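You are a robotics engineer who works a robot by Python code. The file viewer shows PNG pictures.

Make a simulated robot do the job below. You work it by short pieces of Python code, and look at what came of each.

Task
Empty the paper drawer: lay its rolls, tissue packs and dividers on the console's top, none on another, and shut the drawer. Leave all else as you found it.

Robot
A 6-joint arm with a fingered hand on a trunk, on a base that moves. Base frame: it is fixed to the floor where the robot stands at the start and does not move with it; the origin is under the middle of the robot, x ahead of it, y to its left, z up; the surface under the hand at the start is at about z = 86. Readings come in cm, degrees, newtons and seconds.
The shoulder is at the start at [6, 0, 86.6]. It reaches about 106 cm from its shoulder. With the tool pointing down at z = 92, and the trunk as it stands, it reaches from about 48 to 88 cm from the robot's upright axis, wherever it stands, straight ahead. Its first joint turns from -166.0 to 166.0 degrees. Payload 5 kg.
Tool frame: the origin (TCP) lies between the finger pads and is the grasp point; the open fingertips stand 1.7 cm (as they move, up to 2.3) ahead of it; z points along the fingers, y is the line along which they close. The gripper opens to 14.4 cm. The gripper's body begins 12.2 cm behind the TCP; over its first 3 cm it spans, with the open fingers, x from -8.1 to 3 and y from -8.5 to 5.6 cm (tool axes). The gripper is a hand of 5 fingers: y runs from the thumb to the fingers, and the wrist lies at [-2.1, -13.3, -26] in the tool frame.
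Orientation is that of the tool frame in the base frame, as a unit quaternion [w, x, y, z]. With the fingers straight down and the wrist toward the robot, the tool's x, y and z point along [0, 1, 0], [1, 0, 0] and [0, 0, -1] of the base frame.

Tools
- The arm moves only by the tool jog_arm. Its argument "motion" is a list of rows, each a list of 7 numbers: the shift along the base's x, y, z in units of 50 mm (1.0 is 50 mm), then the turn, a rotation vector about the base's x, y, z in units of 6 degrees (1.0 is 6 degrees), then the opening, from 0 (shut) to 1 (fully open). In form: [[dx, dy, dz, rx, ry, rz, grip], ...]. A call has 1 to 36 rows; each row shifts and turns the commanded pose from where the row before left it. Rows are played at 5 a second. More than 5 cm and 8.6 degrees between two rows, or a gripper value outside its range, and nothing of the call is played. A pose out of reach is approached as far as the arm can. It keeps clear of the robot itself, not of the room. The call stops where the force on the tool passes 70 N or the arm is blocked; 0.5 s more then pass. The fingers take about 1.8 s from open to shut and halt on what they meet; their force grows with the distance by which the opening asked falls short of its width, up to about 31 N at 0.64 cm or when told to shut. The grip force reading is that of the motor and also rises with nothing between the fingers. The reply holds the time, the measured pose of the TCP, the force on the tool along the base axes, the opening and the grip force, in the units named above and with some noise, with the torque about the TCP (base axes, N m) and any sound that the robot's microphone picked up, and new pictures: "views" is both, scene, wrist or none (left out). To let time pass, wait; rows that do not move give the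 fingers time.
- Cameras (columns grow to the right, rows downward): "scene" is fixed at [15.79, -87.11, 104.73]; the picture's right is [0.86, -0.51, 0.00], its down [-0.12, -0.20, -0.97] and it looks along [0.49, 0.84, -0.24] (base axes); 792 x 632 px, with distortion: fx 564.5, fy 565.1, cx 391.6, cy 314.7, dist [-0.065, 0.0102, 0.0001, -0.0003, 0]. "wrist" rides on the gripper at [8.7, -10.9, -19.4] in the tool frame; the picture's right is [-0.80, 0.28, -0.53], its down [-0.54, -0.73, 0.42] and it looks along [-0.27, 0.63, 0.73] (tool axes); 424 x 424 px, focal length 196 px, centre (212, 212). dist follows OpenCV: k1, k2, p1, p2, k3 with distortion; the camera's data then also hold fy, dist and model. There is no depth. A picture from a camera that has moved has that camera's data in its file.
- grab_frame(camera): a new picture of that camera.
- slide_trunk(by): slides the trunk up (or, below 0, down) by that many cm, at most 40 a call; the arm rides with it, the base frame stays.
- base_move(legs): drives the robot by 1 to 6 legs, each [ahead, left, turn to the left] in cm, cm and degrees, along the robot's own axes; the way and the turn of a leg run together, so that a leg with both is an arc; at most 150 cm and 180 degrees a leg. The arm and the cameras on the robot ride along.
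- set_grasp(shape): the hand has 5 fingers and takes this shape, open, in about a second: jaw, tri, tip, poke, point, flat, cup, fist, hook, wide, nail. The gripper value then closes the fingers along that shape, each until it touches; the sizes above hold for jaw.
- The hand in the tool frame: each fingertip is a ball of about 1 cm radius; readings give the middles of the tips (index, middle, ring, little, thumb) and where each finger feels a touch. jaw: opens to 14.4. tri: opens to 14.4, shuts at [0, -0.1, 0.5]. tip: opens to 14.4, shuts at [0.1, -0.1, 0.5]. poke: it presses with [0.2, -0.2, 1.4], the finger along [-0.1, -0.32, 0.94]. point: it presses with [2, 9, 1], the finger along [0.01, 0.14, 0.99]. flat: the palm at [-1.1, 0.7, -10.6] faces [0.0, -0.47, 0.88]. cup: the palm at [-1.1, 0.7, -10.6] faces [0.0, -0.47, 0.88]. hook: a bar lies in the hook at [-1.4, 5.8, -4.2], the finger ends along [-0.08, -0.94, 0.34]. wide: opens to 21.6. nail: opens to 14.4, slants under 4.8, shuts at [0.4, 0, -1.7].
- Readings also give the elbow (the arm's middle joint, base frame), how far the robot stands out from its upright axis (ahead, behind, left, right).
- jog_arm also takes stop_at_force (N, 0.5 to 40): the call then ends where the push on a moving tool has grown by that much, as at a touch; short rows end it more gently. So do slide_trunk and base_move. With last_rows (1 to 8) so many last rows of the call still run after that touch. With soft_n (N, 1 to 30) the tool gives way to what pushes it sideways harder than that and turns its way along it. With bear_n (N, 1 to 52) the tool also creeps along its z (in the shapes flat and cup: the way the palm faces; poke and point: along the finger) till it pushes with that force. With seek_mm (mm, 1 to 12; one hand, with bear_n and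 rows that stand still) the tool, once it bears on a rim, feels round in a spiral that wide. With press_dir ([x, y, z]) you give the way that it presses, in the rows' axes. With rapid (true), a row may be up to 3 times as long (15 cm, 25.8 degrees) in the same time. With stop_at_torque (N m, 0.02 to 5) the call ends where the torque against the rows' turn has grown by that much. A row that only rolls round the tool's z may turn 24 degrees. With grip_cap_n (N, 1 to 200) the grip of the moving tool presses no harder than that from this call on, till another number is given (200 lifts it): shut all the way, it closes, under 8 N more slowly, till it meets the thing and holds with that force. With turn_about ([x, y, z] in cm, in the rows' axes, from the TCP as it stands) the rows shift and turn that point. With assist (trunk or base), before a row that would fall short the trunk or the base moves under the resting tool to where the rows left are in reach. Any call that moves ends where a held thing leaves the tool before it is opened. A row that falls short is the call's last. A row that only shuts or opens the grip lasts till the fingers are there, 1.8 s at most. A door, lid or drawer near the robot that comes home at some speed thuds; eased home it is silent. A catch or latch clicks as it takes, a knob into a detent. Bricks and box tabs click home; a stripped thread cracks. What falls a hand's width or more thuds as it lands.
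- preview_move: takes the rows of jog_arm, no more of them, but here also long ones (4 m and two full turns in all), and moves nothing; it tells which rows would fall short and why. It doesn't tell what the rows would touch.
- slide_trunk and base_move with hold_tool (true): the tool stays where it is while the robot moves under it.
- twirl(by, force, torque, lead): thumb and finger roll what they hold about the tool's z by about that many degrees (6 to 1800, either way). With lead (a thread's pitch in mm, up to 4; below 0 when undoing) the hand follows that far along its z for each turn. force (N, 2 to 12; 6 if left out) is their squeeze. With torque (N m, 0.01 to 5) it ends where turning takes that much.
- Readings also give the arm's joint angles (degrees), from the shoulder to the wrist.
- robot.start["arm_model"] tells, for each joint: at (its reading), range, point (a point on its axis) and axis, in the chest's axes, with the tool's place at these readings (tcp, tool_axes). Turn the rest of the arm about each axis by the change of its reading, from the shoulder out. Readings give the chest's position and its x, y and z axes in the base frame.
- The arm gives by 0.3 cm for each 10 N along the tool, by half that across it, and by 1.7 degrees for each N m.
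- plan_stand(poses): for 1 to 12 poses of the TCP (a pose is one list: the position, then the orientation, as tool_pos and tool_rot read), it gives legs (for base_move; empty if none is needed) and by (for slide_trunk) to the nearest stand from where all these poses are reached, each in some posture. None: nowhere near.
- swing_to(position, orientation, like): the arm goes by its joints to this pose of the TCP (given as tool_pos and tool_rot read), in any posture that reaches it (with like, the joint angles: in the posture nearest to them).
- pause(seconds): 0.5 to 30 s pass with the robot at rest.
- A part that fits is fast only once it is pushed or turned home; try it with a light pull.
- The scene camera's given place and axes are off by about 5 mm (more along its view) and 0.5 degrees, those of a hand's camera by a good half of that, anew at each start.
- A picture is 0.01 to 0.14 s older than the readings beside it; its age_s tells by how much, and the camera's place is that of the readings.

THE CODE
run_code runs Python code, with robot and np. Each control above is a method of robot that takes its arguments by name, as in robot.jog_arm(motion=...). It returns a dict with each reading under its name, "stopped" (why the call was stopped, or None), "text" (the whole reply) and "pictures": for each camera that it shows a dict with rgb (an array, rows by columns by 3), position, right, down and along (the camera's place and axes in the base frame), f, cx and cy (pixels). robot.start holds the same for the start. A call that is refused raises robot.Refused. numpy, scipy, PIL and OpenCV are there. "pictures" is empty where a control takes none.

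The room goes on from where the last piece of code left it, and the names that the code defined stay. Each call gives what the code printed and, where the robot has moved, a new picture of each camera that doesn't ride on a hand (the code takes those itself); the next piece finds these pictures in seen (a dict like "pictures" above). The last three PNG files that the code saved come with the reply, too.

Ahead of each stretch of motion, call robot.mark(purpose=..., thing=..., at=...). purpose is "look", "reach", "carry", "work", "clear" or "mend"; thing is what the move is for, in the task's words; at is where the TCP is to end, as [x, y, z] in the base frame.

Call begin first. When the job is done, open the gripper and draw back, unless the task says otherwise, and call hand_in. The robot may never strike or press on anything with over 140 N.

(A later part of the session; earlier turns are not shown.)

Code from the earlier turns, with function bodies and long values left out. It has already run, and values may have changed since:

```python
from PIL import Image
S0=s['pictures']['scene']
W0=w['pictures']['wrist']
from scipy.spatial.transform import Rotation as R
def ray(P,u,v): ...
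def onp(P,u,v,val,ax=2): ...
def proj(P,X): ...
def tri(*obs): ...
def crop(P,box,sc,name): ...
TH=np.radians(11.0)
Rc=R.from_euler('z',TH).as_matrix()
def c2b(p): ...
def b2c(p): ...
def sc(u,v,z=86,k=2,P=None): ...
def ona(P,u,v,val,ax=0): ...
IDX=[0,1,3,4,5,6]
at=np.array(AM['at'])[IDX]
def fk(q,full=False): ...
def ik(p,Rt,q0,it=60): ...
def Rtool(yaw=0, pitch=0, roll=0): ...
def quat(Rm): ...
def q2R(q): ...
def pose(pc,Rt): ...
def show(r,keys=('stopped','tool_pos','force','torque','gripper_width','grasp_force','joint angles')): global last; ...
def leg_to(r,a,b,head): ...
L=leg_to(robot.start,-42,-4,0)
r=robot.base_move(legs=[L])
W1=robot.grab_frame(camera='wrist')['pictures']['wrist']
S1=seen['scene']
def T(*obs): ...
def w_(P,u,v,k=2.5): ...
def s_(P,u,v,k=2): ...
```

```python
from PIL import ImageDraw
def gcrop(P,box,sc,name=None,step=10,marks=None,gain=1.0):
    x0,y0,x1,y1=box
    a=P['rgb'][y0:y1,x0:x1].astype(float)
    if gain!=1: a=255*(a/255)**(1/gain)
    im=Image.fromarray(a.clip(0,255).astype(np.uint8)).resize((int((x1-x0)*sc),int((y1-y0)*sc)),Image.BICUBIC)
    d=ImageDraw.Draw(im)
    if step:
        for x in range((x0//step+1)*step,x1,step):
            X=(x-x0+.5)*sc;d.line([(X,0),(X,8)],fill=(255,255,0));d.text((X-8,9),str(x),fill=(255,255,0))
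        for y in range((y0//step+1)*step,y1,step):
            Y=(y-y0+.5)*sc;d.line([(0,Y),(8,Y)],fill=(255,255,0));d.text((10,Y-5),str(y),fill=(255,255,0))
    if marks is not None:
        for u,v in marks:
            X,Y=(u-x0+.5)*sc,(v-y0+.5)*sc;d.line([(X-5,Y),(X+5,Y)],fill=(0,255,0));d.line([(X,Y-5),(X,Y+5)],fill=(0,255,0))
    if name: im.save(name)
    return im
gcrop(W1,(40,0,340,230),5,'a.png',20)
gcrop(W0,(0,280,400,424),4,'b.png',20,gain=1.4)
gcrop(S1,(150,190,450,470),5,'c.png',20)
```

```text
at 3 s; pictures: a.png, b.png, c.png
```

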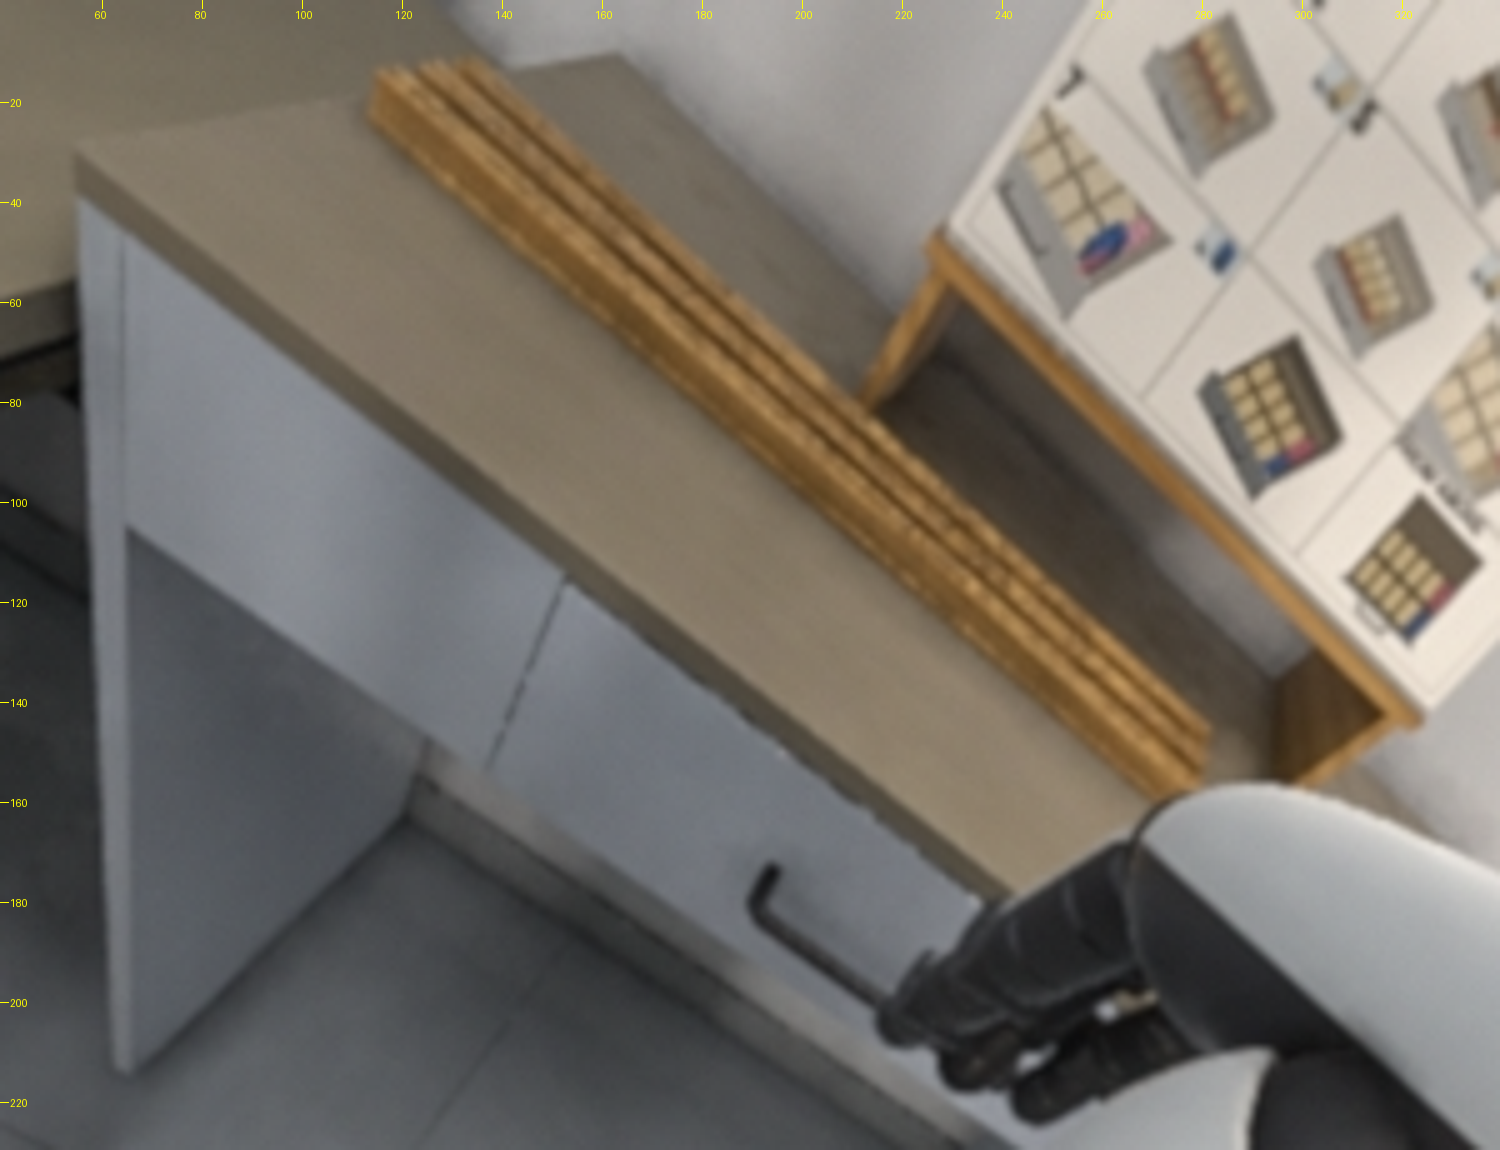

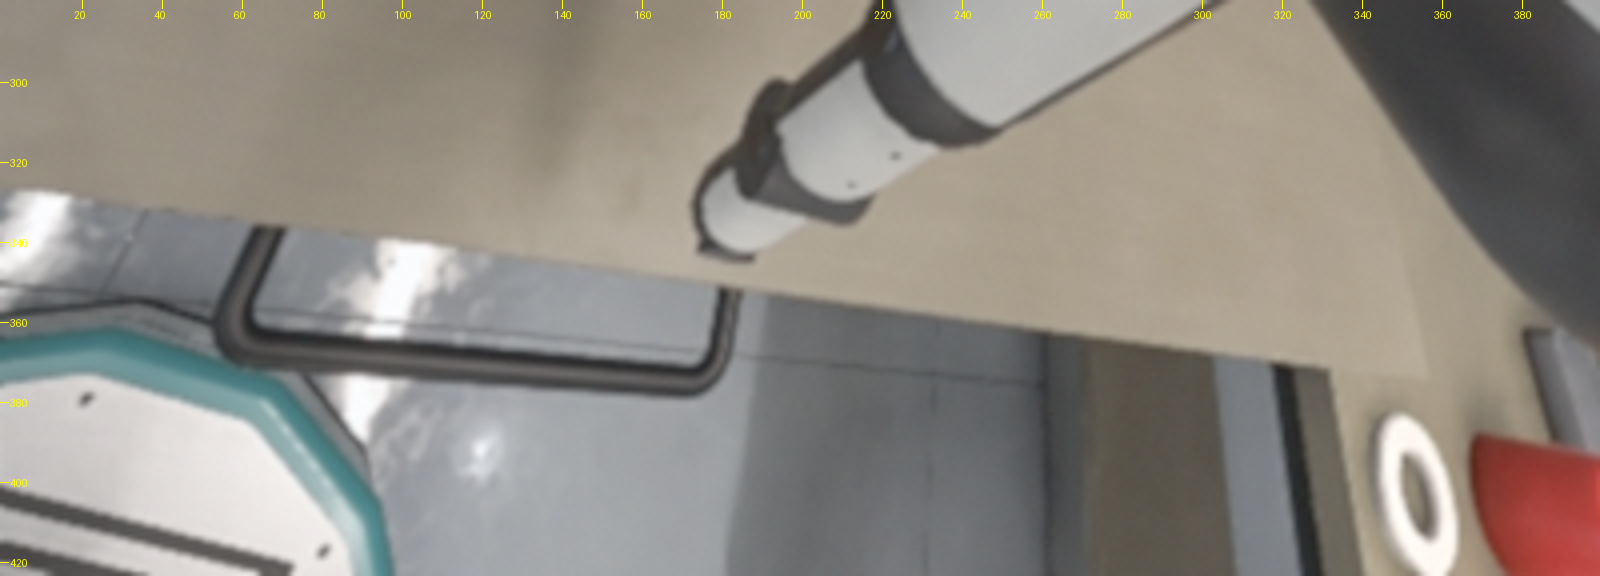

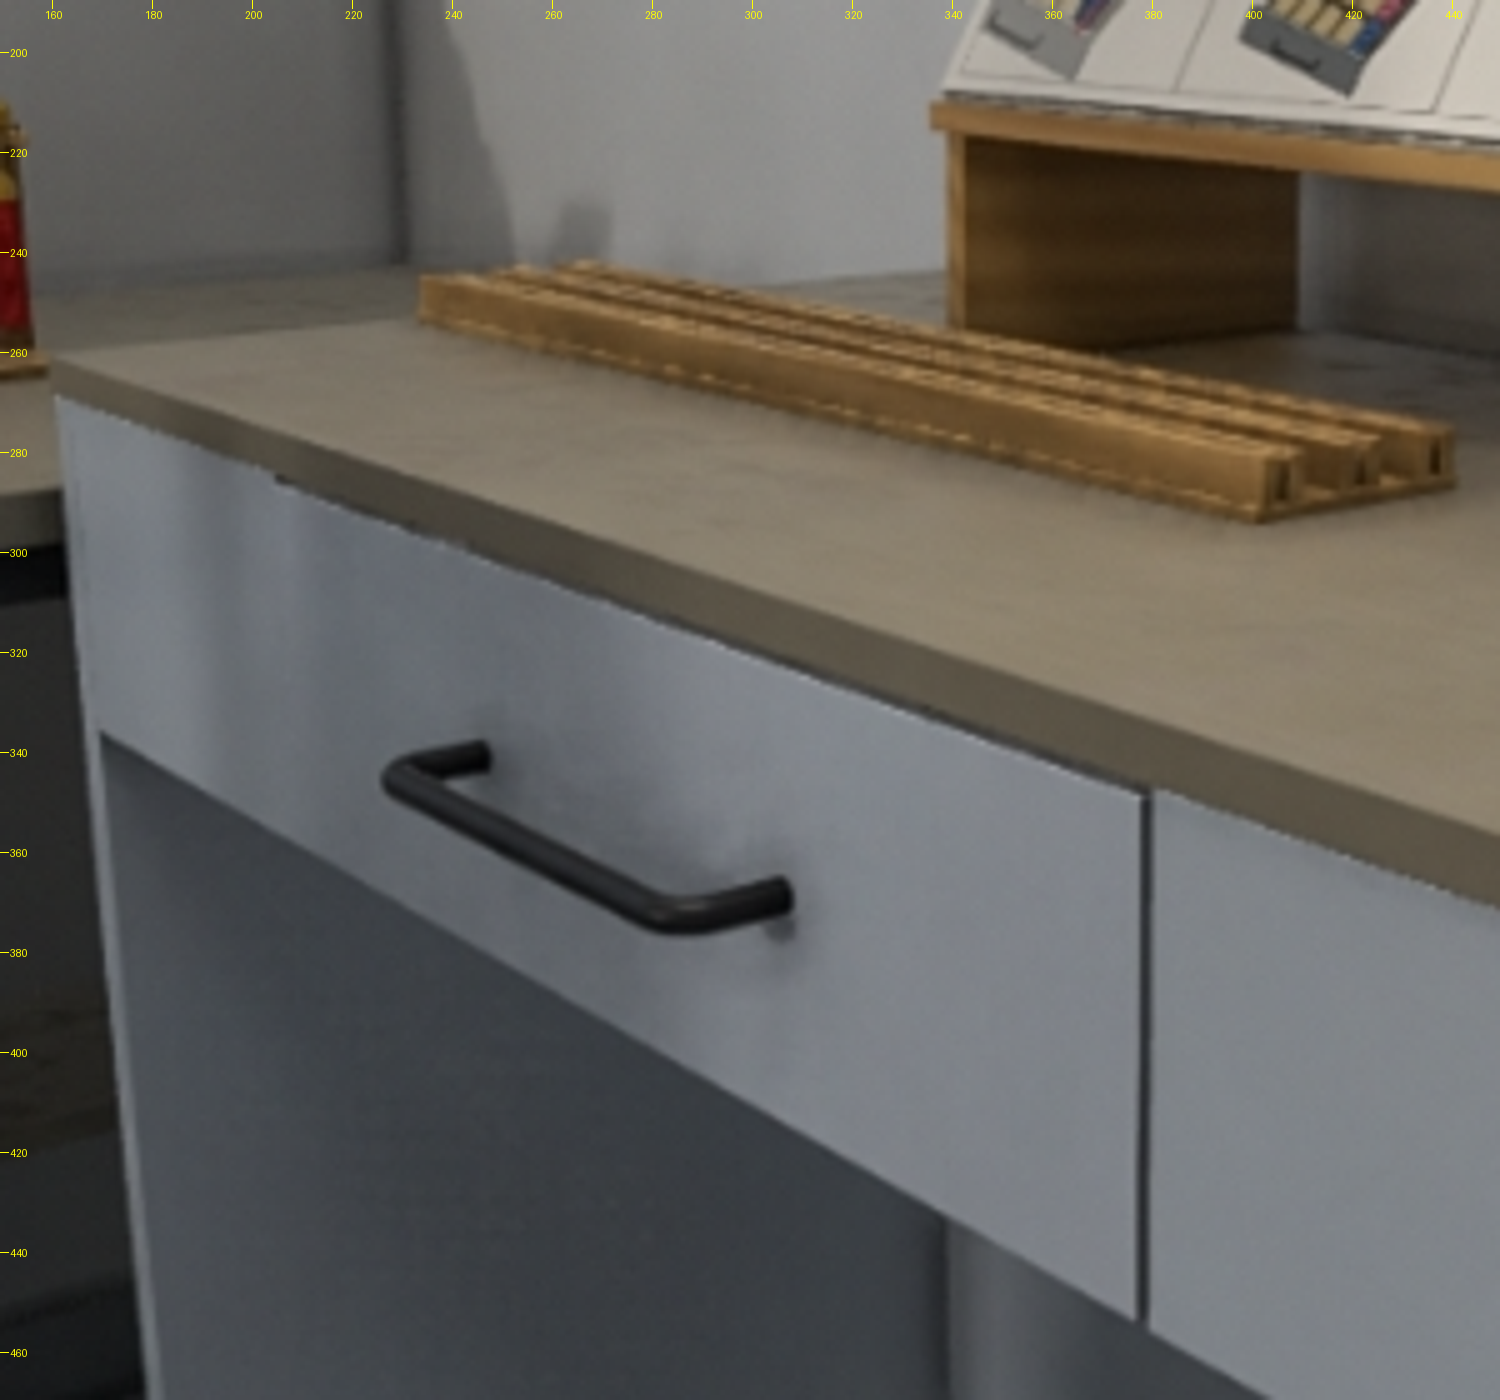

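```python
from scipy.optimize import least_squares
def adj(P,d):
    Q=dict(P);M=np.stack([P['right'],P['down'],P['along']],1)
    u,_,vt=np.linalg.svd(M);M=u@vt
    Q['position']=np.array(P['position'])+M@d[:3]
    M=M@R.from_rotvec(np.radians(d[3:])).as_matrix()
    Q['right'],Q['down'],Q['along']=M.T
    return Q
def px(box,k,X,Y): return (box[0]+X/k-.5,box[1]+Y/k-.5)
A_=lambda X,Y:px((40,0),5,X,Y);B_=lambda X,Y:px((0,280),4,X,Y);C_=lambda X,Y:px((150,190),5,X,Y);D_=lambda X,Y:px((0,0),2,X,Y);E_=lambda X,Y:px((0,0),2.5,X,Y);F_=lambda X,Y:px((200,220),4,X,Y)
G=dict(th=11,a0=41.3,h=86.5,bL=31,bR=-61,aB=88,dL=8.3,dR=-37.7,zt=84.5,zb=70,ah=37.3,zh=78,hL=-6.3,hR=-23,ra0=57,ra1=66,rbL=30,rbR=-25,sa=68,sbL=6,sz=98,sbR=-35,sla=69,slL=4,slR=-33,pa=83,pz=123,pb=-35,t1=0,t2=-15,t3=-20,t4=-3,t5=10,apL=29,zero=0,t6=-15,t7=-15,sab=87)
OBS=[('S',('a0','bL','h'),C_(50,355)),('W1',('a0','bL','h'),A_(75,150)),('S',('a0','bR','h'),F_(1352,662)),('W0',('a0','bR','h'),B_(1430,378)),
('S',('aB','bR','h'),D_(1436,617)),('W1',('aB','bL','h'),A_(618,52)),('W0',('a0','t1','h'),B_(270,226)),('W1',('a0','t2','h'),A_(1020,890)),
('S',('a0','dL','zt'),C_(275,479)),('W1',('a0','dL','zt'),A_(567,577)),('W1',('a0','dL','zb'),A_(487,768)),('S',('a0','dR','zt'),C_(1147,790)),('S',('a0','dR','zb'),C_(1142,1325)),
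('S',('a0','apL','zb'),C_(100,732)),('W1',('a0','apL','zb'),A_(127,526)),
('S',('a0','hL','zh'),C_(482,756)),('W1',('a0','hL','zh'),A_(774,868)),('S',('a0','hR','zh'),C_(783,894)),
('S',('ah','hL','zh'),C_(385,778)),('W1',('ah','hL','zh'),A_(753,911)),('W0',('ah','hL','zh'),B_(220,344)),('S',('ah','hR','zh'),C_(680,925)),('W0',('ah','hR','zh'),B_(712,383)),
('S',('ah','t6','zh'),C_(530,848)),('W1',('ah','t7','zh'),A_(860,992)),
('S',('ra0','rbL','h'),C_(419,323)),('W1',('ra0','rbL','h'),A_(369,122)),('S',('ra0','rbR','h'),C_(1260,523)),('S',('ra1','rbR','h'),C_(1456,488)),('W1',('ra0','t3','h'),A_(1150,805)),('W0',('ra0','t5','h'),E_(0,399)),('W0',('ra0','t4','h'),E_(400,565)),
('S',('sa','sbL','sz'),C_(930,101)),('W1',('sa','sbL','sz'),A_(924,243)),('W0',('sa','sbL','sz'),E_(198,142)),
('S',('pa','pb','pz'),D_(1134,117)),('W1',('pa','pb','pz'),E_(1023,133)),('S',('sa','sbR','sz'),F_(1212,27)),('W1',('sa','sbR','sz'),A_(1426,718)),
('S',('sla','slR','h'),F_(1183,301)),('S',('sab','slR','h'),F_(1448,246)),('W0',('sla','slL','h'),E_(224,320)),
('S',('a0','bL','zero'),D_(385,1195)),('W1',('a0','bL','zero'),A_(112,1072))]
keys=[k for k in G if k!='zero']
def res(x,pr=False):
    g=dict(zip(keys,x));g['zero']=0;ds,dw,d1=x[-15:-9],x[-9:-3],x[-3:]
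    cams={'S':adj(S0,ds),'W0':adj(W0,dw),'W1':adj(W1,dw)};cams['W1']['position']=cams['W1']['position']+d1
    Rz=R.from_euler('z',g['th'],degrees=True).as_matrix();out=[]
    for c,k,uv in OBS:
        e=proj(cams[c],Rz@np.array([g[i] for i in k]))[0]-uv;out+=list(e/0.7)
        if pr: print(c,k,e)
    return np.r_[out,ds/[.5,.5,.8,.5,.5,.5],dw/.3,d1/.1,(g['h']-86)/1.0]
sol=least_squares(res,np.r_[[G[k] for k in keys],np.zeros(15)],loss='soft_l1')
res(sol.x,True);sd=np.sqrt(np.diag(np.linalg.inv(sol.jac.T@sol.jac)))
print({k:(round(v,2),round(s,2)) for k,v,s in zip(keys,sol.x.tolist(),sd.tolist())});print(sol.x[-15:])
```

```text
S ('a0', 'bL', 'h') [-0.24  0.07]
W1 ('a0', 'bL', 'h') [ 0.03 -0.63]
S ('a0', 'bR', 'h') [ 0.16 -0.57]
W0 ('a0', 'bR', 'h') [-0.04  0.14]
S ('aB', 'bR', 'h') [-0.04  0.23]
W1 ('aB', 'bL', 'h') [0.3  0.16]
W0 ('a0', 't1', 'h') [ 0.01 -0.1 ]
W1 ('a0', 't2', 'h') [-0.24  0.31]
S ('a0', 'dL', 'zt') [-0.51 -0.23]
W1 ('a0', 'dL', 'zt') [-0.13  0.17]
W1 ('a0', 'dL', 'zb') [-0.08  1.42]
S ('a0', 'dR', 'zt') [-0.14  0.07]
S ('a0', 'dR', 'zb') [0.06 0.11]
S ('a0', 'apL', 'zb') [-0.66 -0.63]
W1 ('a0', 'apL', 'zb') [ 0.39 -0.01]
S ('a0', 'hL', 'zh') [0.91 0.21]
W1 ('a0', 'hL', 'zh') [-0.01  0.31]
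S ('a0', 'hR', 'zh') [0.19 0.35]
S ('ah', 'hL', 'zh') [ 0.58 -0.16]
W1 ('ah', 'hL', 'zh') [-0.4  -0.26]
W0 ('ah', 'hL', 'zh') [-0.23  0.1 ]
S ('ah', 'hR', 'zh') [-0.57 -0.36]
W0 ('ah', 'hR', 'zh') [ 0.19 -0.03]
S ('ah', 't6', 'zh') [-0.08  0.17]
W1 ('ah', 't7', 'zh') [ 0.38 -0.64]
S ('ra0', 'rbL', 'h') [0.27 0.2 ]
W1 ('ra0', 'rbL', 'h') [-0.25  0.08]
S ('ra0', 'rbR', 'h') [-0.35  0.8 ]
S ('ra1', 'rbR', 'h') [0.09 0.64]
W1 ('ra0', 't3', 'h') [ 0.59 -0.79]
W0 ('ra0', 't5', 'h') [-0.18  0.56]
W0 ('ra0', 't4', 'h') [ 0.29 -2.52]
S ('sa', 'sbL', 'sz') [0.31 0.33]
W1 ('sa', 'sbL', 'sz') [ 1.91 -2.59]
W0 ('sa', 'sbL', 'sz') [-0.21  0.17]
S ('pa', 'pb', 'pz') [-0.   -0.44]
W1 ('pa', 'pb', 'pz') [-0.49  0.18]
S ('sa', 'sbR', 'sz') [-0.05 -0.09]
W1 ('sa', 'sbR', 'sz') [-0.28  0.53]
S ('sla', 'slR', 'h') [0.09 0.01]
S ('sab', 'slR', 'h') [-0.05 -0.27]
W0 ('sla', 'slL', 'h') [-0.04  0.07]
S ('a0', 'bL', 'zero') [ 0.2  -0.16]
W1 ('a0', 'bL', 'zero') [0.87 0.02]
{'th': (11.0, 0.21), 'a0': (41.36, 0.31), 'h': (86.14, 0.21), 'bL': (32.07, 0.38), 'bR': (-62.33, 0.35), 'aB': (89.07, 0.54), 'dL': (9.68, 0.35), 'dR': (-39.93, 0.35), 'zt': (84.25, 0.22), 'zb': (69.94, 0.21), 'ah': (37.78, 0.32), 'zh': (77.17, 0.2), 'hL': (-6.12, 0.31), 'hR': (-23.96, 0.32), 'ra0': (58.08, 0.33), 'ra1': (67.17, 0.43), 'rbL': (30.73, 0.4), 'rbR': (-25.93, 0.4), 'sa': (69.32, 0.36), 'sbL': (6.24, 0.35), 'sz': (97.12, 0.24), 'sbR': (-36.31, 0.35), 'sla': (69.95, 0.36), 'slL': (4.53, 0.35), 'slR': (-35.23, 0.38), 'pa': (84.59, 0.48), 'pz': (123.61, 0.31), 'pb': (-35.9, 0.35), 't1': (-5.92, 0.31), 't2': (-16.51, 0.36), 't3': (-23.94, 0.49), 't4': (-11.63, 0.34), 't5': (9.63, 0.35), 'apL': (30.13, 0.4), 't6': (-15.55, 0.39), 't7': (-13.59, 0.4), 'sab': (89.49, 0.51)}
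[ 0.3   0.01 -0.7  -0.52  0.65 -0.61 -0.02  0.02 -0.1  -0.03  0.24  0.06  0.05 -0.01  0.03]
at 3 s; pictures: none, as the robot has not moved
```

```python
from scipy.spatial.transform import Slerp
DS=sol.x[-15:-9].copy();DW=sol.x[-9:-3].copy()
def cur(r=None):
    r=r or last
    return b2c(r['tool_pos']),Rc.T@q2R(r['tool_rot'])
GRIP=1.0
def gw(w): return float(np.clip(w/14.4,0,1))
def mkpath(wps,v=4.4,w=7.6,sm=1.6,start=None,g0=None):
    # wps: (pos, R or None, grip or None[, speed]) in console axes
    p0,R0=start or cur();g=GRIP if g0 is None else g0
    P=[np.array(p0)];Q=[R0];Gs=[g];t=[0]
    for wp in wps:
        p=np.array(wp[0],float);Rt=Q[-1] if wp[1] is None else wp[1];gg=Gs[-1] if wp[2] is None else wp[2]
        vv=wp[3] if len(wp)>3 else v
        dt=max(np.linalg.norm(p-P[-1])/vv,np.degrees(R.from_matrix(Rt@Q[-1].T).magnitude())/w,abs(gg-Gs[-1])/0.12,1e-3)
        P.append(p);Q.append(Rt);Gs.append(gg);t.append(t[-1]+dt)
    t=np.array(t);P=np.array(P);sl=Slerp(t,R.from_matrix(Q))
    n=max(1,int(np.ceil(t[-1]+sm)));out=[]
    for i in range(n+1):
        tt=np.clip(i*(t[-1]+sm)/n-np.linspace(0,sm,15),0,t[-1])
        out.append((np.array([np.interp(tt,t,P[:,k]).mean() for k in range(3)]),sl(tt).mean().as_matrix(),float(np.interp(tt,t,Gs).mean())))
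    return out
def rows_of(path):
    rows=[]
    for (p0,R0,_),(p1,R1,g) in zip(path[:-1],path[1:]):
        rows.append([float(x) for x in np.r_[c2b(p1-p0)/5,c2b(np.degrees(R.from_matrix(R1@R0.T).as_rotvec()))/6,np.clip(g,0,1)]])
    return rows
def chest(r=None):
    r=r or last
    return b2c(r['chest position']),Rc.T@np.array(r['chest axes']).T
def simul(path,q=None,ch=None,pr=True):
    cp,cR=ch or chest();q=np.array(last['joint angles'])[IDX] if q is None else q
    qs=[];es=[]
    for p,Rt,g in path:
        q,e=ik(cR.T@(p-cp),cR.T@Rt,q,80);qs.append(q);es.append(e)
    qs=np.array(qs)
    if pr: print('n',len(path)-1,'maxerr %.2f'%max(es),'maxdq',np.abs(np.diff(qs,axis=0)).max(0),'min',qs.min(0),'max',qs.max(0),'end',qs[-1])
    return qs,np.array(es)
def run(path,hold=0,**kw):
    global GRIP
    rows=rows_of(path);rows+=[[0,0,0,0,0,0,rows[-1][6]]]*hold
    for i in range(0,len(rows),36):
        r=robot.jog_arm(motion=rows[i:i+36],**kw)
        if r['stopped']: break
    GRIP=rows[-1][6];show(r);return r
def mark(pu,th,pc): robot.mark(purpose=pu,thing=th,at=[round(float(v),1) for v in c2b(pc)])
def wrist():
    return adj(robot.grab_frame(camera='wrist')['pictures']['wrist'],DW)
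def scene():
    return adj(robot.grab_frame(camera='scene')['pictures']['scene'],DS)
HB=np.array([37.78,-13.8,77.17]);RH=Rtool(0,42)
pre=HB-RH[:,2]*5
cp,cR=chest();p0,R0=cur()
pth=mkpath([(pre,RH,gw(2.8))],start=(p0-[0,0,21],R0))
qs,es=simul(pth,ch=(cp-[0,0,21],cR))
pth2=mkpath([(HB,RH,None),(HB-[36,0,0],RH,None)],start=(pre,RH))
simul(pth2,q=qs[-1],ch=(cp-[0,0,21],cR));
```

```text
n 9 maxerr 0.02 maxdq [ 0.51  3.21  1.07 28.49  7.79 26.48] min [  13.54  -16.    107.91   -4.69   17.18 -124.41] max [ 15.75   0.88 110.86 110.66  57.81 -33.43] end [  15.73    0.88  107.91  110.66   19.39 -124.41]
n 11 maxerr 5.10 maxdq [ 7.95  7.91  7.   10.27  9.34  8.  ] min [  15.16  -52.36  107.34   68.36   19.39 -139.26] max [  49.25    4.82  147.    122.73   56.21 -107.32] end [  49.25  -52.36  147.     68.36   56.21 -107.32]
at 3 s; pictures: none, as the robot has not moved
```

```python
r=robot.slide_trunk(by=-25.5,hold_tool=True);show(r);print(r['chest position'])
pth=mkpath([(pre,RH,gw(2.8))],w=6)
qs,es=simul(pth)
simul(mkpath([(HB,RH,None),(HB-[35,0,0],RH,None)],start=(pre,RH)),q=qs[-1])
print(robot.preview_move(motion=rows_of(pth))['text'])
if es.max()<0.2:
    r=run(pth,hold=1);print(r['fingertips'])
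    W2=wrist();S2=scene()
    bar=c2b([[37.78,b,77.17] for b in (-7,-11,-15,-19,-23)])
    gcrop(W2,(0,0,424,424),2.5,'w.png',20,marks=proj(W2,bar),gain=1.3)
    gcrop(S2,(100,220,400,420),4,'s.png',20,marks=proj(S2,[c2b(cur()[0])+q2R(r['tool_rot'])@np.array(f) for f in r['fingertips']]),gain=1.4)
```

```text
stopped: None | tcp(c) [11.76 -9.93 96.08] F(c) [ 0.43 -0.39  0.5 ] T [-0.04  0.07 -0.02] w 14.35 gf 0.1 q [13.4, -2.0, 0.0, 59.3, -24.9, 104.6, -44.2]
[-40.3, -12.03, 61.02]
n 9 maxerr 0.01 maxdq [ 0.51  2.89  8.   32.47 14.31 29.88] min [  13.52   -7.87   58.36  -25.09   17.46 -101.88] max [ 15.72  -0.34 102.91  89.94 105.27 -34.92] end [  15.7    -0.34  102.91   89.94   17.46 -101.88]
n 11 maxerr 0.01 maxdq [ 7.11  7.26  6.79  9.52  8.83 10.02] min [  15.12  -50.54  102.56   64.31   17.31 -121.06] max [ 46.48   3.15 144.52 107.4   53.92 -98.91] end [ 46.48 -50.54 144.52  64.31  53.92 -99.23]
every row is in reach
fingertips at the last pose, as now bent (base frame): [[42.4, -4.9, 85.9], [43.0, -7.3, 85.9], [43.1, -9.6, 86.4], [41.6, -12.2, 88.1], [30.5, -8.1, 75.0]]
stopped: None | tcp(c) [ 34.31 -13.75  80.83] F(c) [-0.04 -0.2  -0.2 ] T [-0.01  0.   -0.02] w 2.83 gf 0.0 q [15.7, -0.7, 0.0, 103.6, 91.3, 17.6, -103.4]
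[[0.93, 2.27, 0.59], [-1.56, 2.37, 0.45], [-3.88, 2.5, 0.01], [-6.1, 2.85, -1.68], [0.04, -2.44, 0.4]]
at 10 s; pictures: scene, w.png, s.png
```

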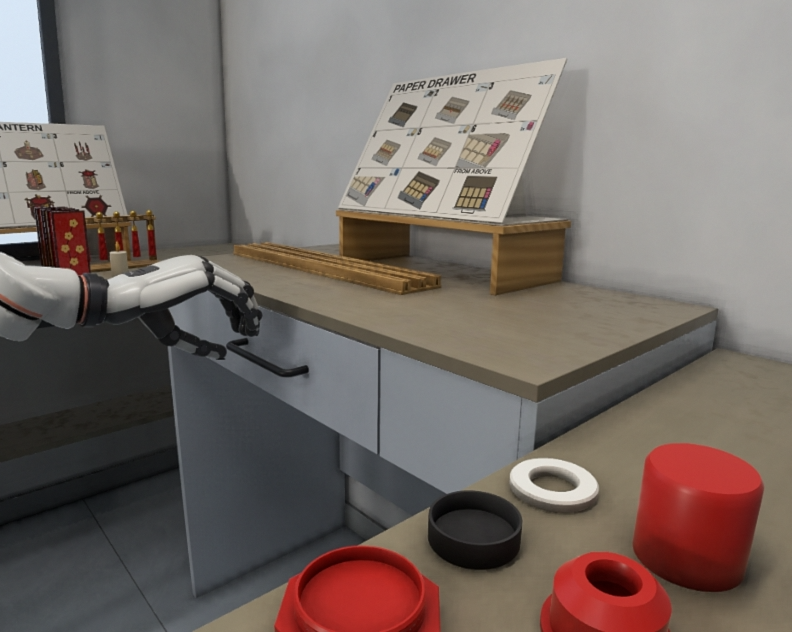

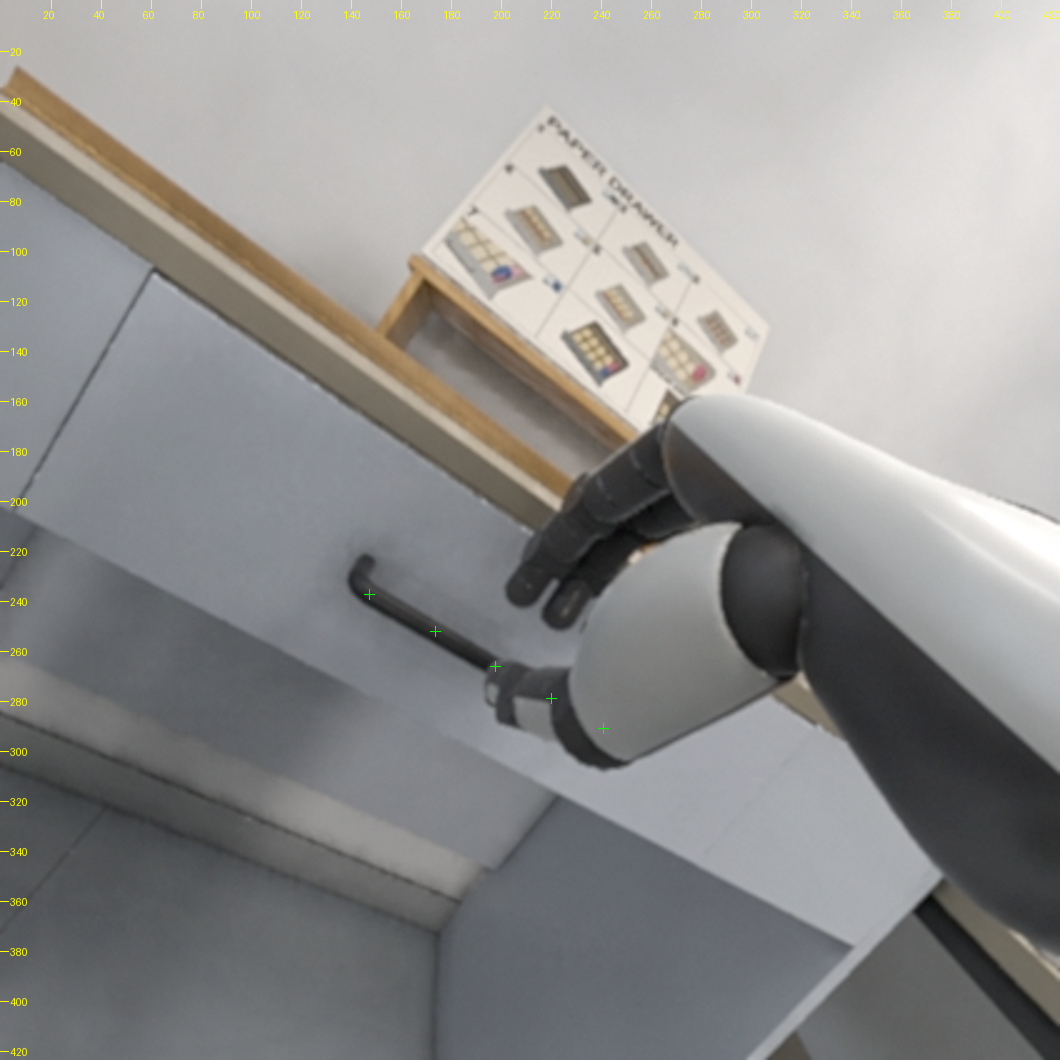

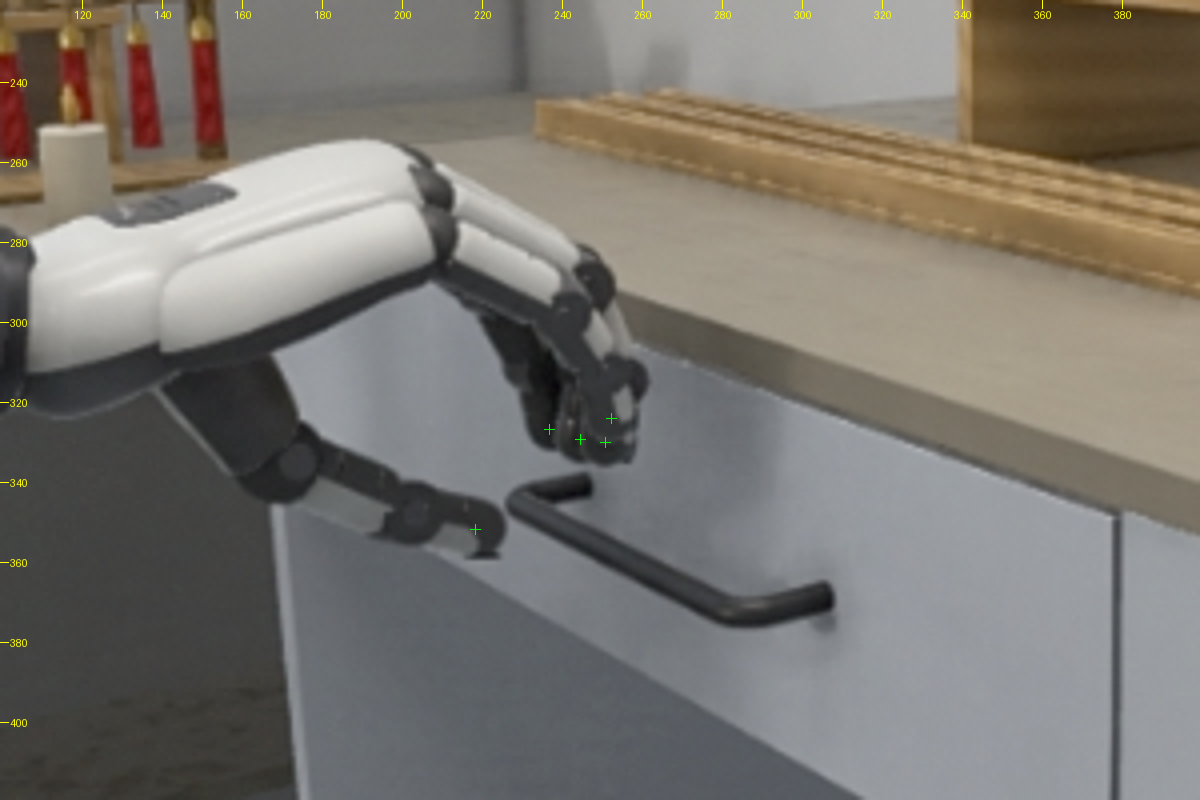

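```python
tg=HB+RH[:,2]*0.2-RH[:,1]*0.15
r=run(mkpath([(tg,RH,None,1.5)],sm=1),stop_at_force=8)
if not r['stopped']:
    r=robot.jog_arm(motion=[[0,0,0,0,0,0,0]]*2);GRIP=0;show(r);print(r['text'])
S2=scene();gcrop(S2,(150,250,380,420),5,'s.png',20,gain=1.4)
```

```text
stopped: None | tcp(c) [ 37.59 -13.87  77.04] F(c) [-5.59  0.58  2.  ] T [-0.07 -0.25 -0.03] w 2.69 gf 0.0 q [14.7, 5.5, 0.0, 102.0, 110.8, 17.7, -123.0]
stopped: None | tcp(c) [ 38.03 -13.91  76.47] F(c) [ 5.43  0.68 -0.4 ] T [-0.23  0.02  0.28] w 0.35 gf 30.3 q [14.7, 6.1, 0.0, 101.6, 109.1, 17.8, -121.9]
clock: 14.7
tool_pos: [39.99, -6.4, 76.47]
tool_rot: [0.228, 0.593, 0.722, 0.274]
force: [5.2, 1.7, -0.4]
mean force: [1.15, 0.5, 0.51]
torque: [-0.23, -0.02, 0.28]
gripper_width: 0.35
grasp_force: 30.3
shape: jaw
fingertips: [[0.7, 1.03, 0.43], [-1.63, 1.0, 0.47], [-3.89, 1.45, -0.05], [-6.1, 0.93, -1.65], [-0.03, -1.01, 0.34]]
touch: [[0.79, 0.77, -0.22], [-1.61, 0.62, -0.1], [-3.91, 0.71, -0.27], [-6.5, 0.66, -0.83], [-0.03, -0.4, -0.22]]
joint angles: [14.7, 6.1, 0.0, 101.6, 109.1, 17.8, -121.9]
elbow: [-26.73, -11.35, 95.85]
joints allow a turn about the tool's z of: [0.0, -110.0]
trunk travel left (down, up): [-2.0, 57.0]
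robot x, y, heading: [-40.32, -12.24, 11.2]
stands out: [83.0, 31.9, 31.9, 31.9]
chest position: [-40.24, -12.05, 61.21]
chest axes: [[0.9805, 0.1965, -0.0017], [-0.1965, 0.9805, -0.0001], [0.0016, 0.0004, 1.0]]
at 15 s; pictures: scene, s.png
```

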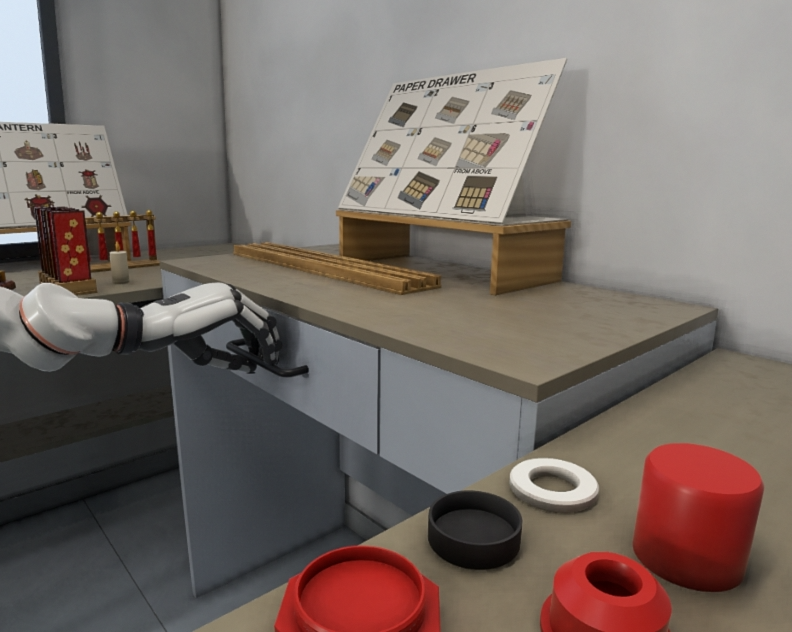

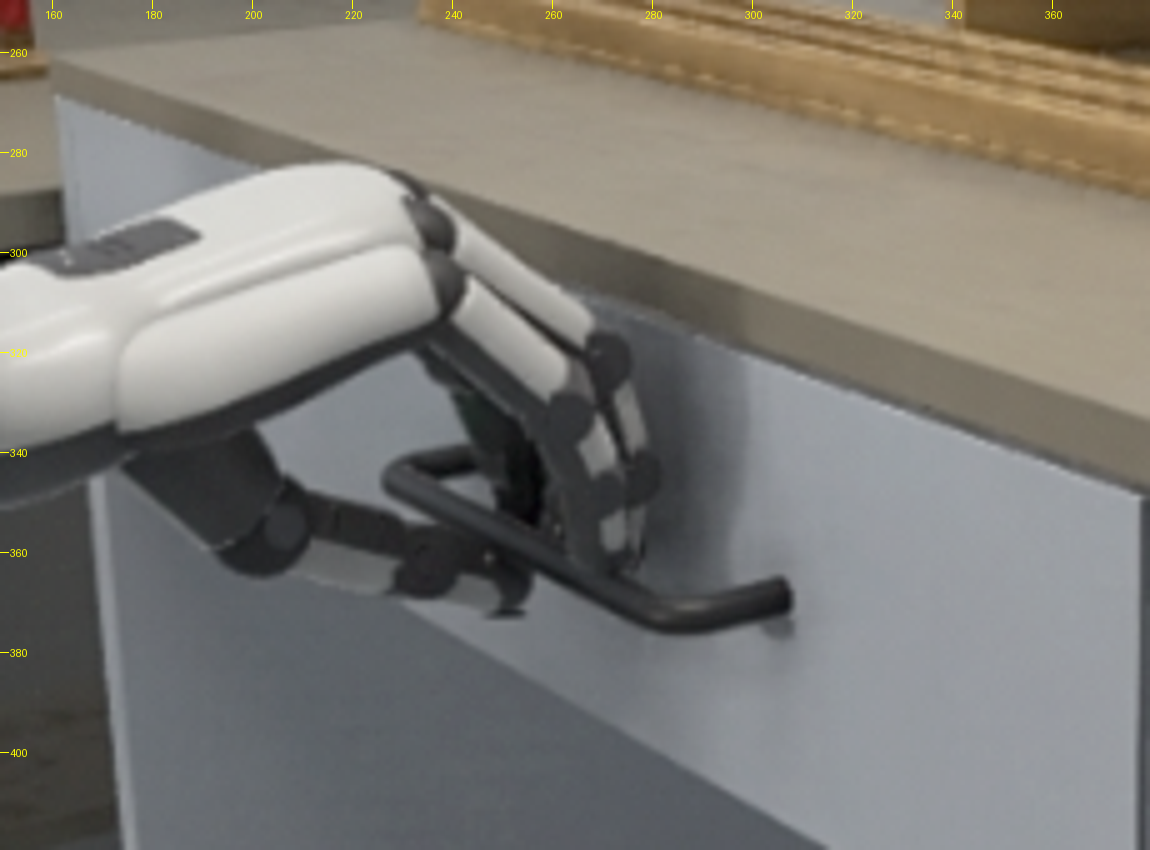

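```python
p0,R0=cur()
mark('work','paper drawer',p0-[27,0,0])
r=run(mkpath([(p0-[27,0,0],R0,0,2.0)],sm=1),stop_at_force=25);print(r['text'])
S3=scene();W3=wrist();gcrop(S3,(0,230,420,520),3.5,'s.png',20,gain=1.3);gcrop(W3,(0,0,424,424),2.5,'w.png',20)
```

```text
stopped: None | tcp(c) [ 19.01 -13.97  76.41] F(c) [ 4.25 -2.25 -1.7 ] T [-0.22  0.03  0.2 ] w 0.25 gf 30.6 q [23.7, -23.5, 0.0, 130.3, 94.1, 26.9, -113.7]
clock: 22.6
tool_pos: [21.33, -10.09, 76.41]
tool_rot: [0.229, 0.594, 0.721, 0.273]
force: [4.6, -1.4, -1.7]
torque: [-0.22, -0.01, 0.2]
gripper_width: 0.25
grasp_force: 30.6
shape: jaw
fingertips: [[0.87, 0.91, 0.48], [-1.53, 0.85, 0.55], [-3.93, 1.3, -0.01], [-5.97, 0.92, -1.77], [-0.03, -1.01, 0.34]]
touch: [[0.97, 0.61, -0.34], [-1.56, 0.36, -0.09], [-4.01, 0.62, -0.32], [-6.3, 0.64, -0.78], [0.03, -0.47, -0.37]]
joint angles: [23.7, -23.5, 0.0, 130.3, 94.1, 26.9, -113.7]
elbow: [-44.66, -8.53, 94.66]
out of reach, approached as far as the arm can: row 11 (row 11: the arm would meet the robot's body; short by 1.2 cm and 0.0 degrees)
joints allow a turn about the tool's z of: [0.0, -90.0]
trunk travel left (down, up): [-2.0, 57.0]
robot x, y, heading: [-40.32, -12.24, 11.2]
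stands out: [63.8, 31.9, 31.9, 31.9]
chest position: [-40.28, -12.06, 61.08]
chest axes: [[0.9805, 0.1965, -0.0008], [-0.1965, 0.9805, 0.0], [0.0008, 0.0002, 1.0]]
at 23 s; pictures: scene, s.png, w.png
```

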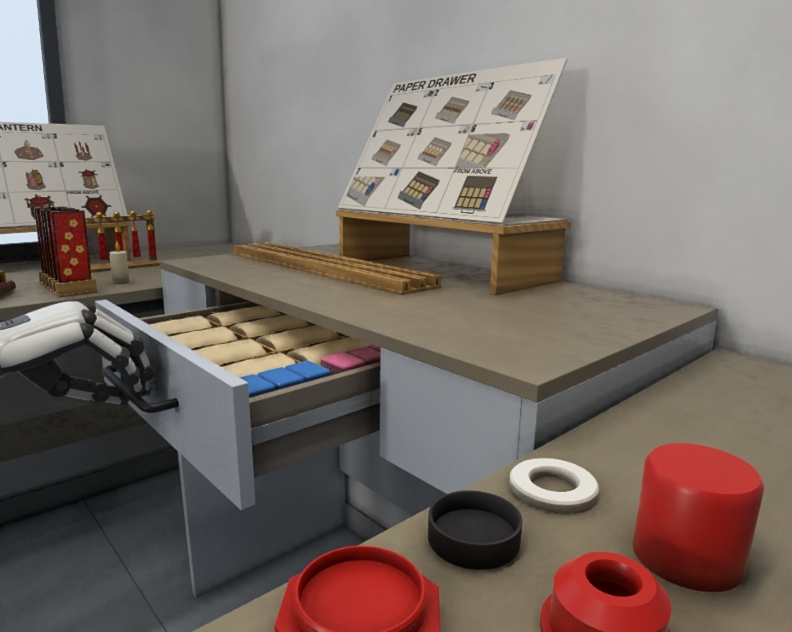

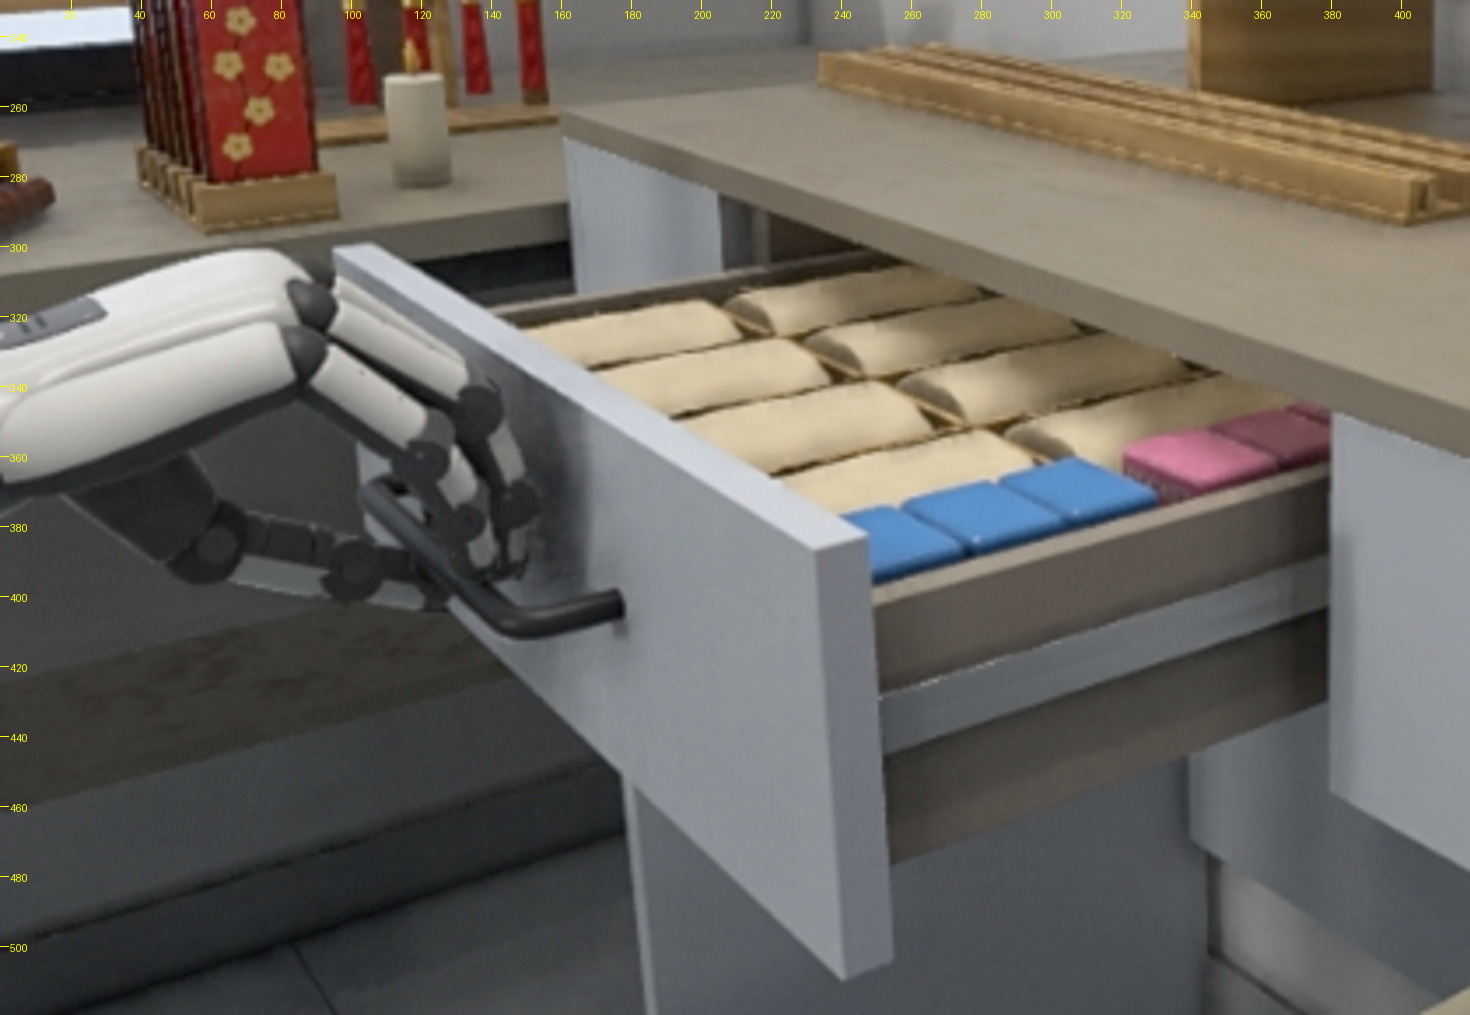

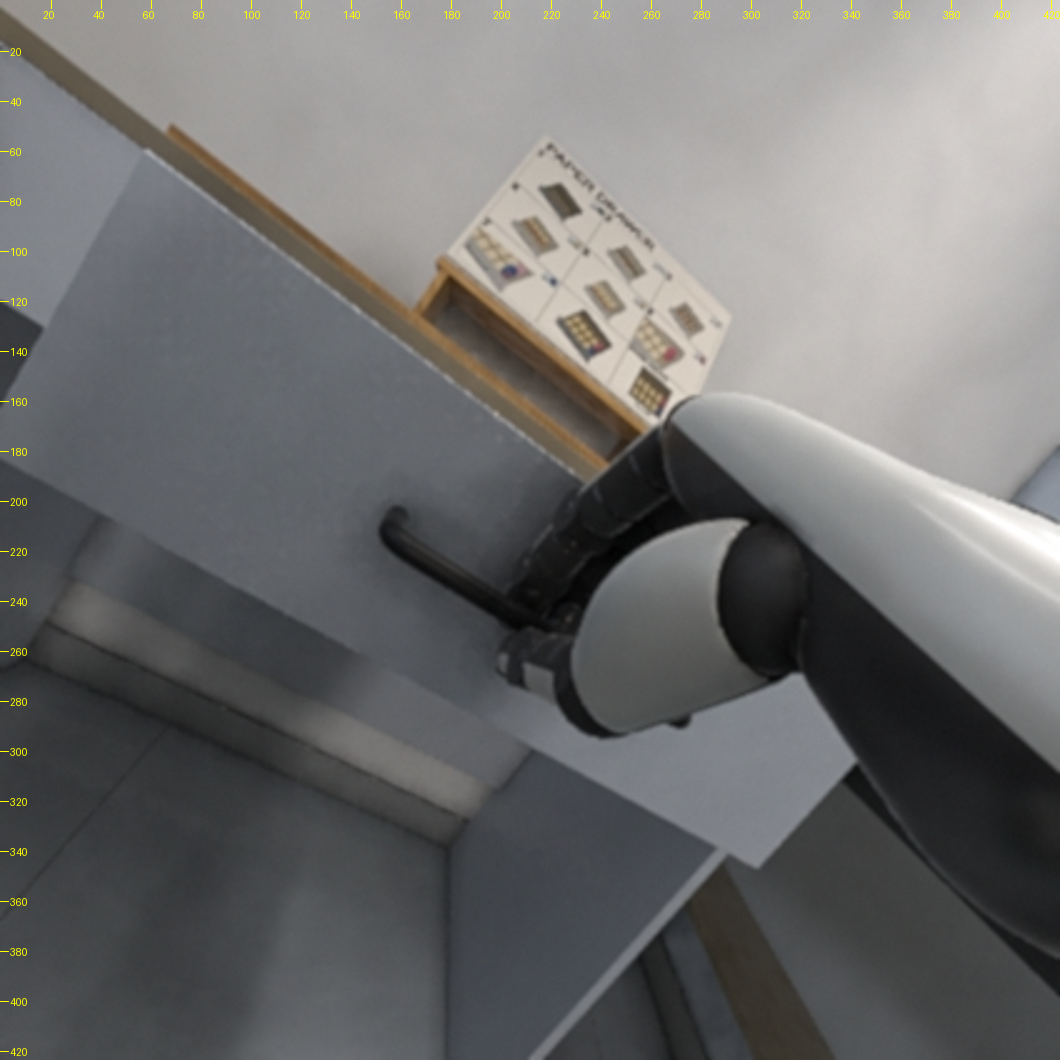

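```python
p0,R0=cur()
mark('work','paper drawer',p0-[13,0,0])
r=robot.base_move(legs=[[-13,0.05,0]],stop_at_force=18);show(r);print(r['text'])
S3=scene();gcrop(S3,(0,230,420,560),3.5,'s.png',20,gain=1.3)
```

```text
stopped: stopped in leg 1: the force on the tool changed by as much as was asked; the commanded pose now lies on the row's line, as far along as the tool got | tcp(c) [  6.7  -14.    76.15] F(c) [2.64 1.52 0.1 ] T [-0.36 -0.    0.05] w 0.28 gf 30.5 q [23.5, -22.4, 0.0, 129.6, 93.6, 27.2, -115.2]
clock: 27.0
tool_pos: [9.25, -12.46, 76.15]
tool_rot: [0.234, 0.586, 0.73, 0.264]
force: [2.3, 2.0, 0.1]
torque: [-0.35, -0.07, 0.05]
gripper_width: 0.28
grasp_force: 30.5
shape: jaw
fingertips: [[0.76, 0.89, 0.46], [-1.54, 0.74, 0.27], [-3.93, 1.3, -0.01], [-5.97, 0.92, -1.77], [0.11, -0.71, 0.22]]
touch: [[0.77, 0.77, -0.52], [-1.5, 0.57, -0.42], [-3.94, 0.72, -0.52], [-6.19, 0.55, -1.11], [0.08, -0.18, -0.69]]
joint angles: [23.5, -22.4, 0.0, 129.6, 93.6, 27.2, -115.2]
elbow: [-56.71, -11.26, 95.25]
trunk travel left (down, up): [-2.0, 57.0]
robot x, y, heading: [-53.08, -14.55, 11.4]
stands out: [64.2, 31.9, 31.9, 31.9]
chest position: [-52.75, -14.57, 61.05]
chest axes: [[0.9804, 0.1969, -0.0006], [-0.197, 0.9804, -0.0003], [0.0005, 0.0004, 1.0]]
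stopped in leg 1: the force on the tool changed by as much as was asked; the commanded pose now lies on the row's line, as far along as the tool got
at 27 s; pictures: scene, s.png
```

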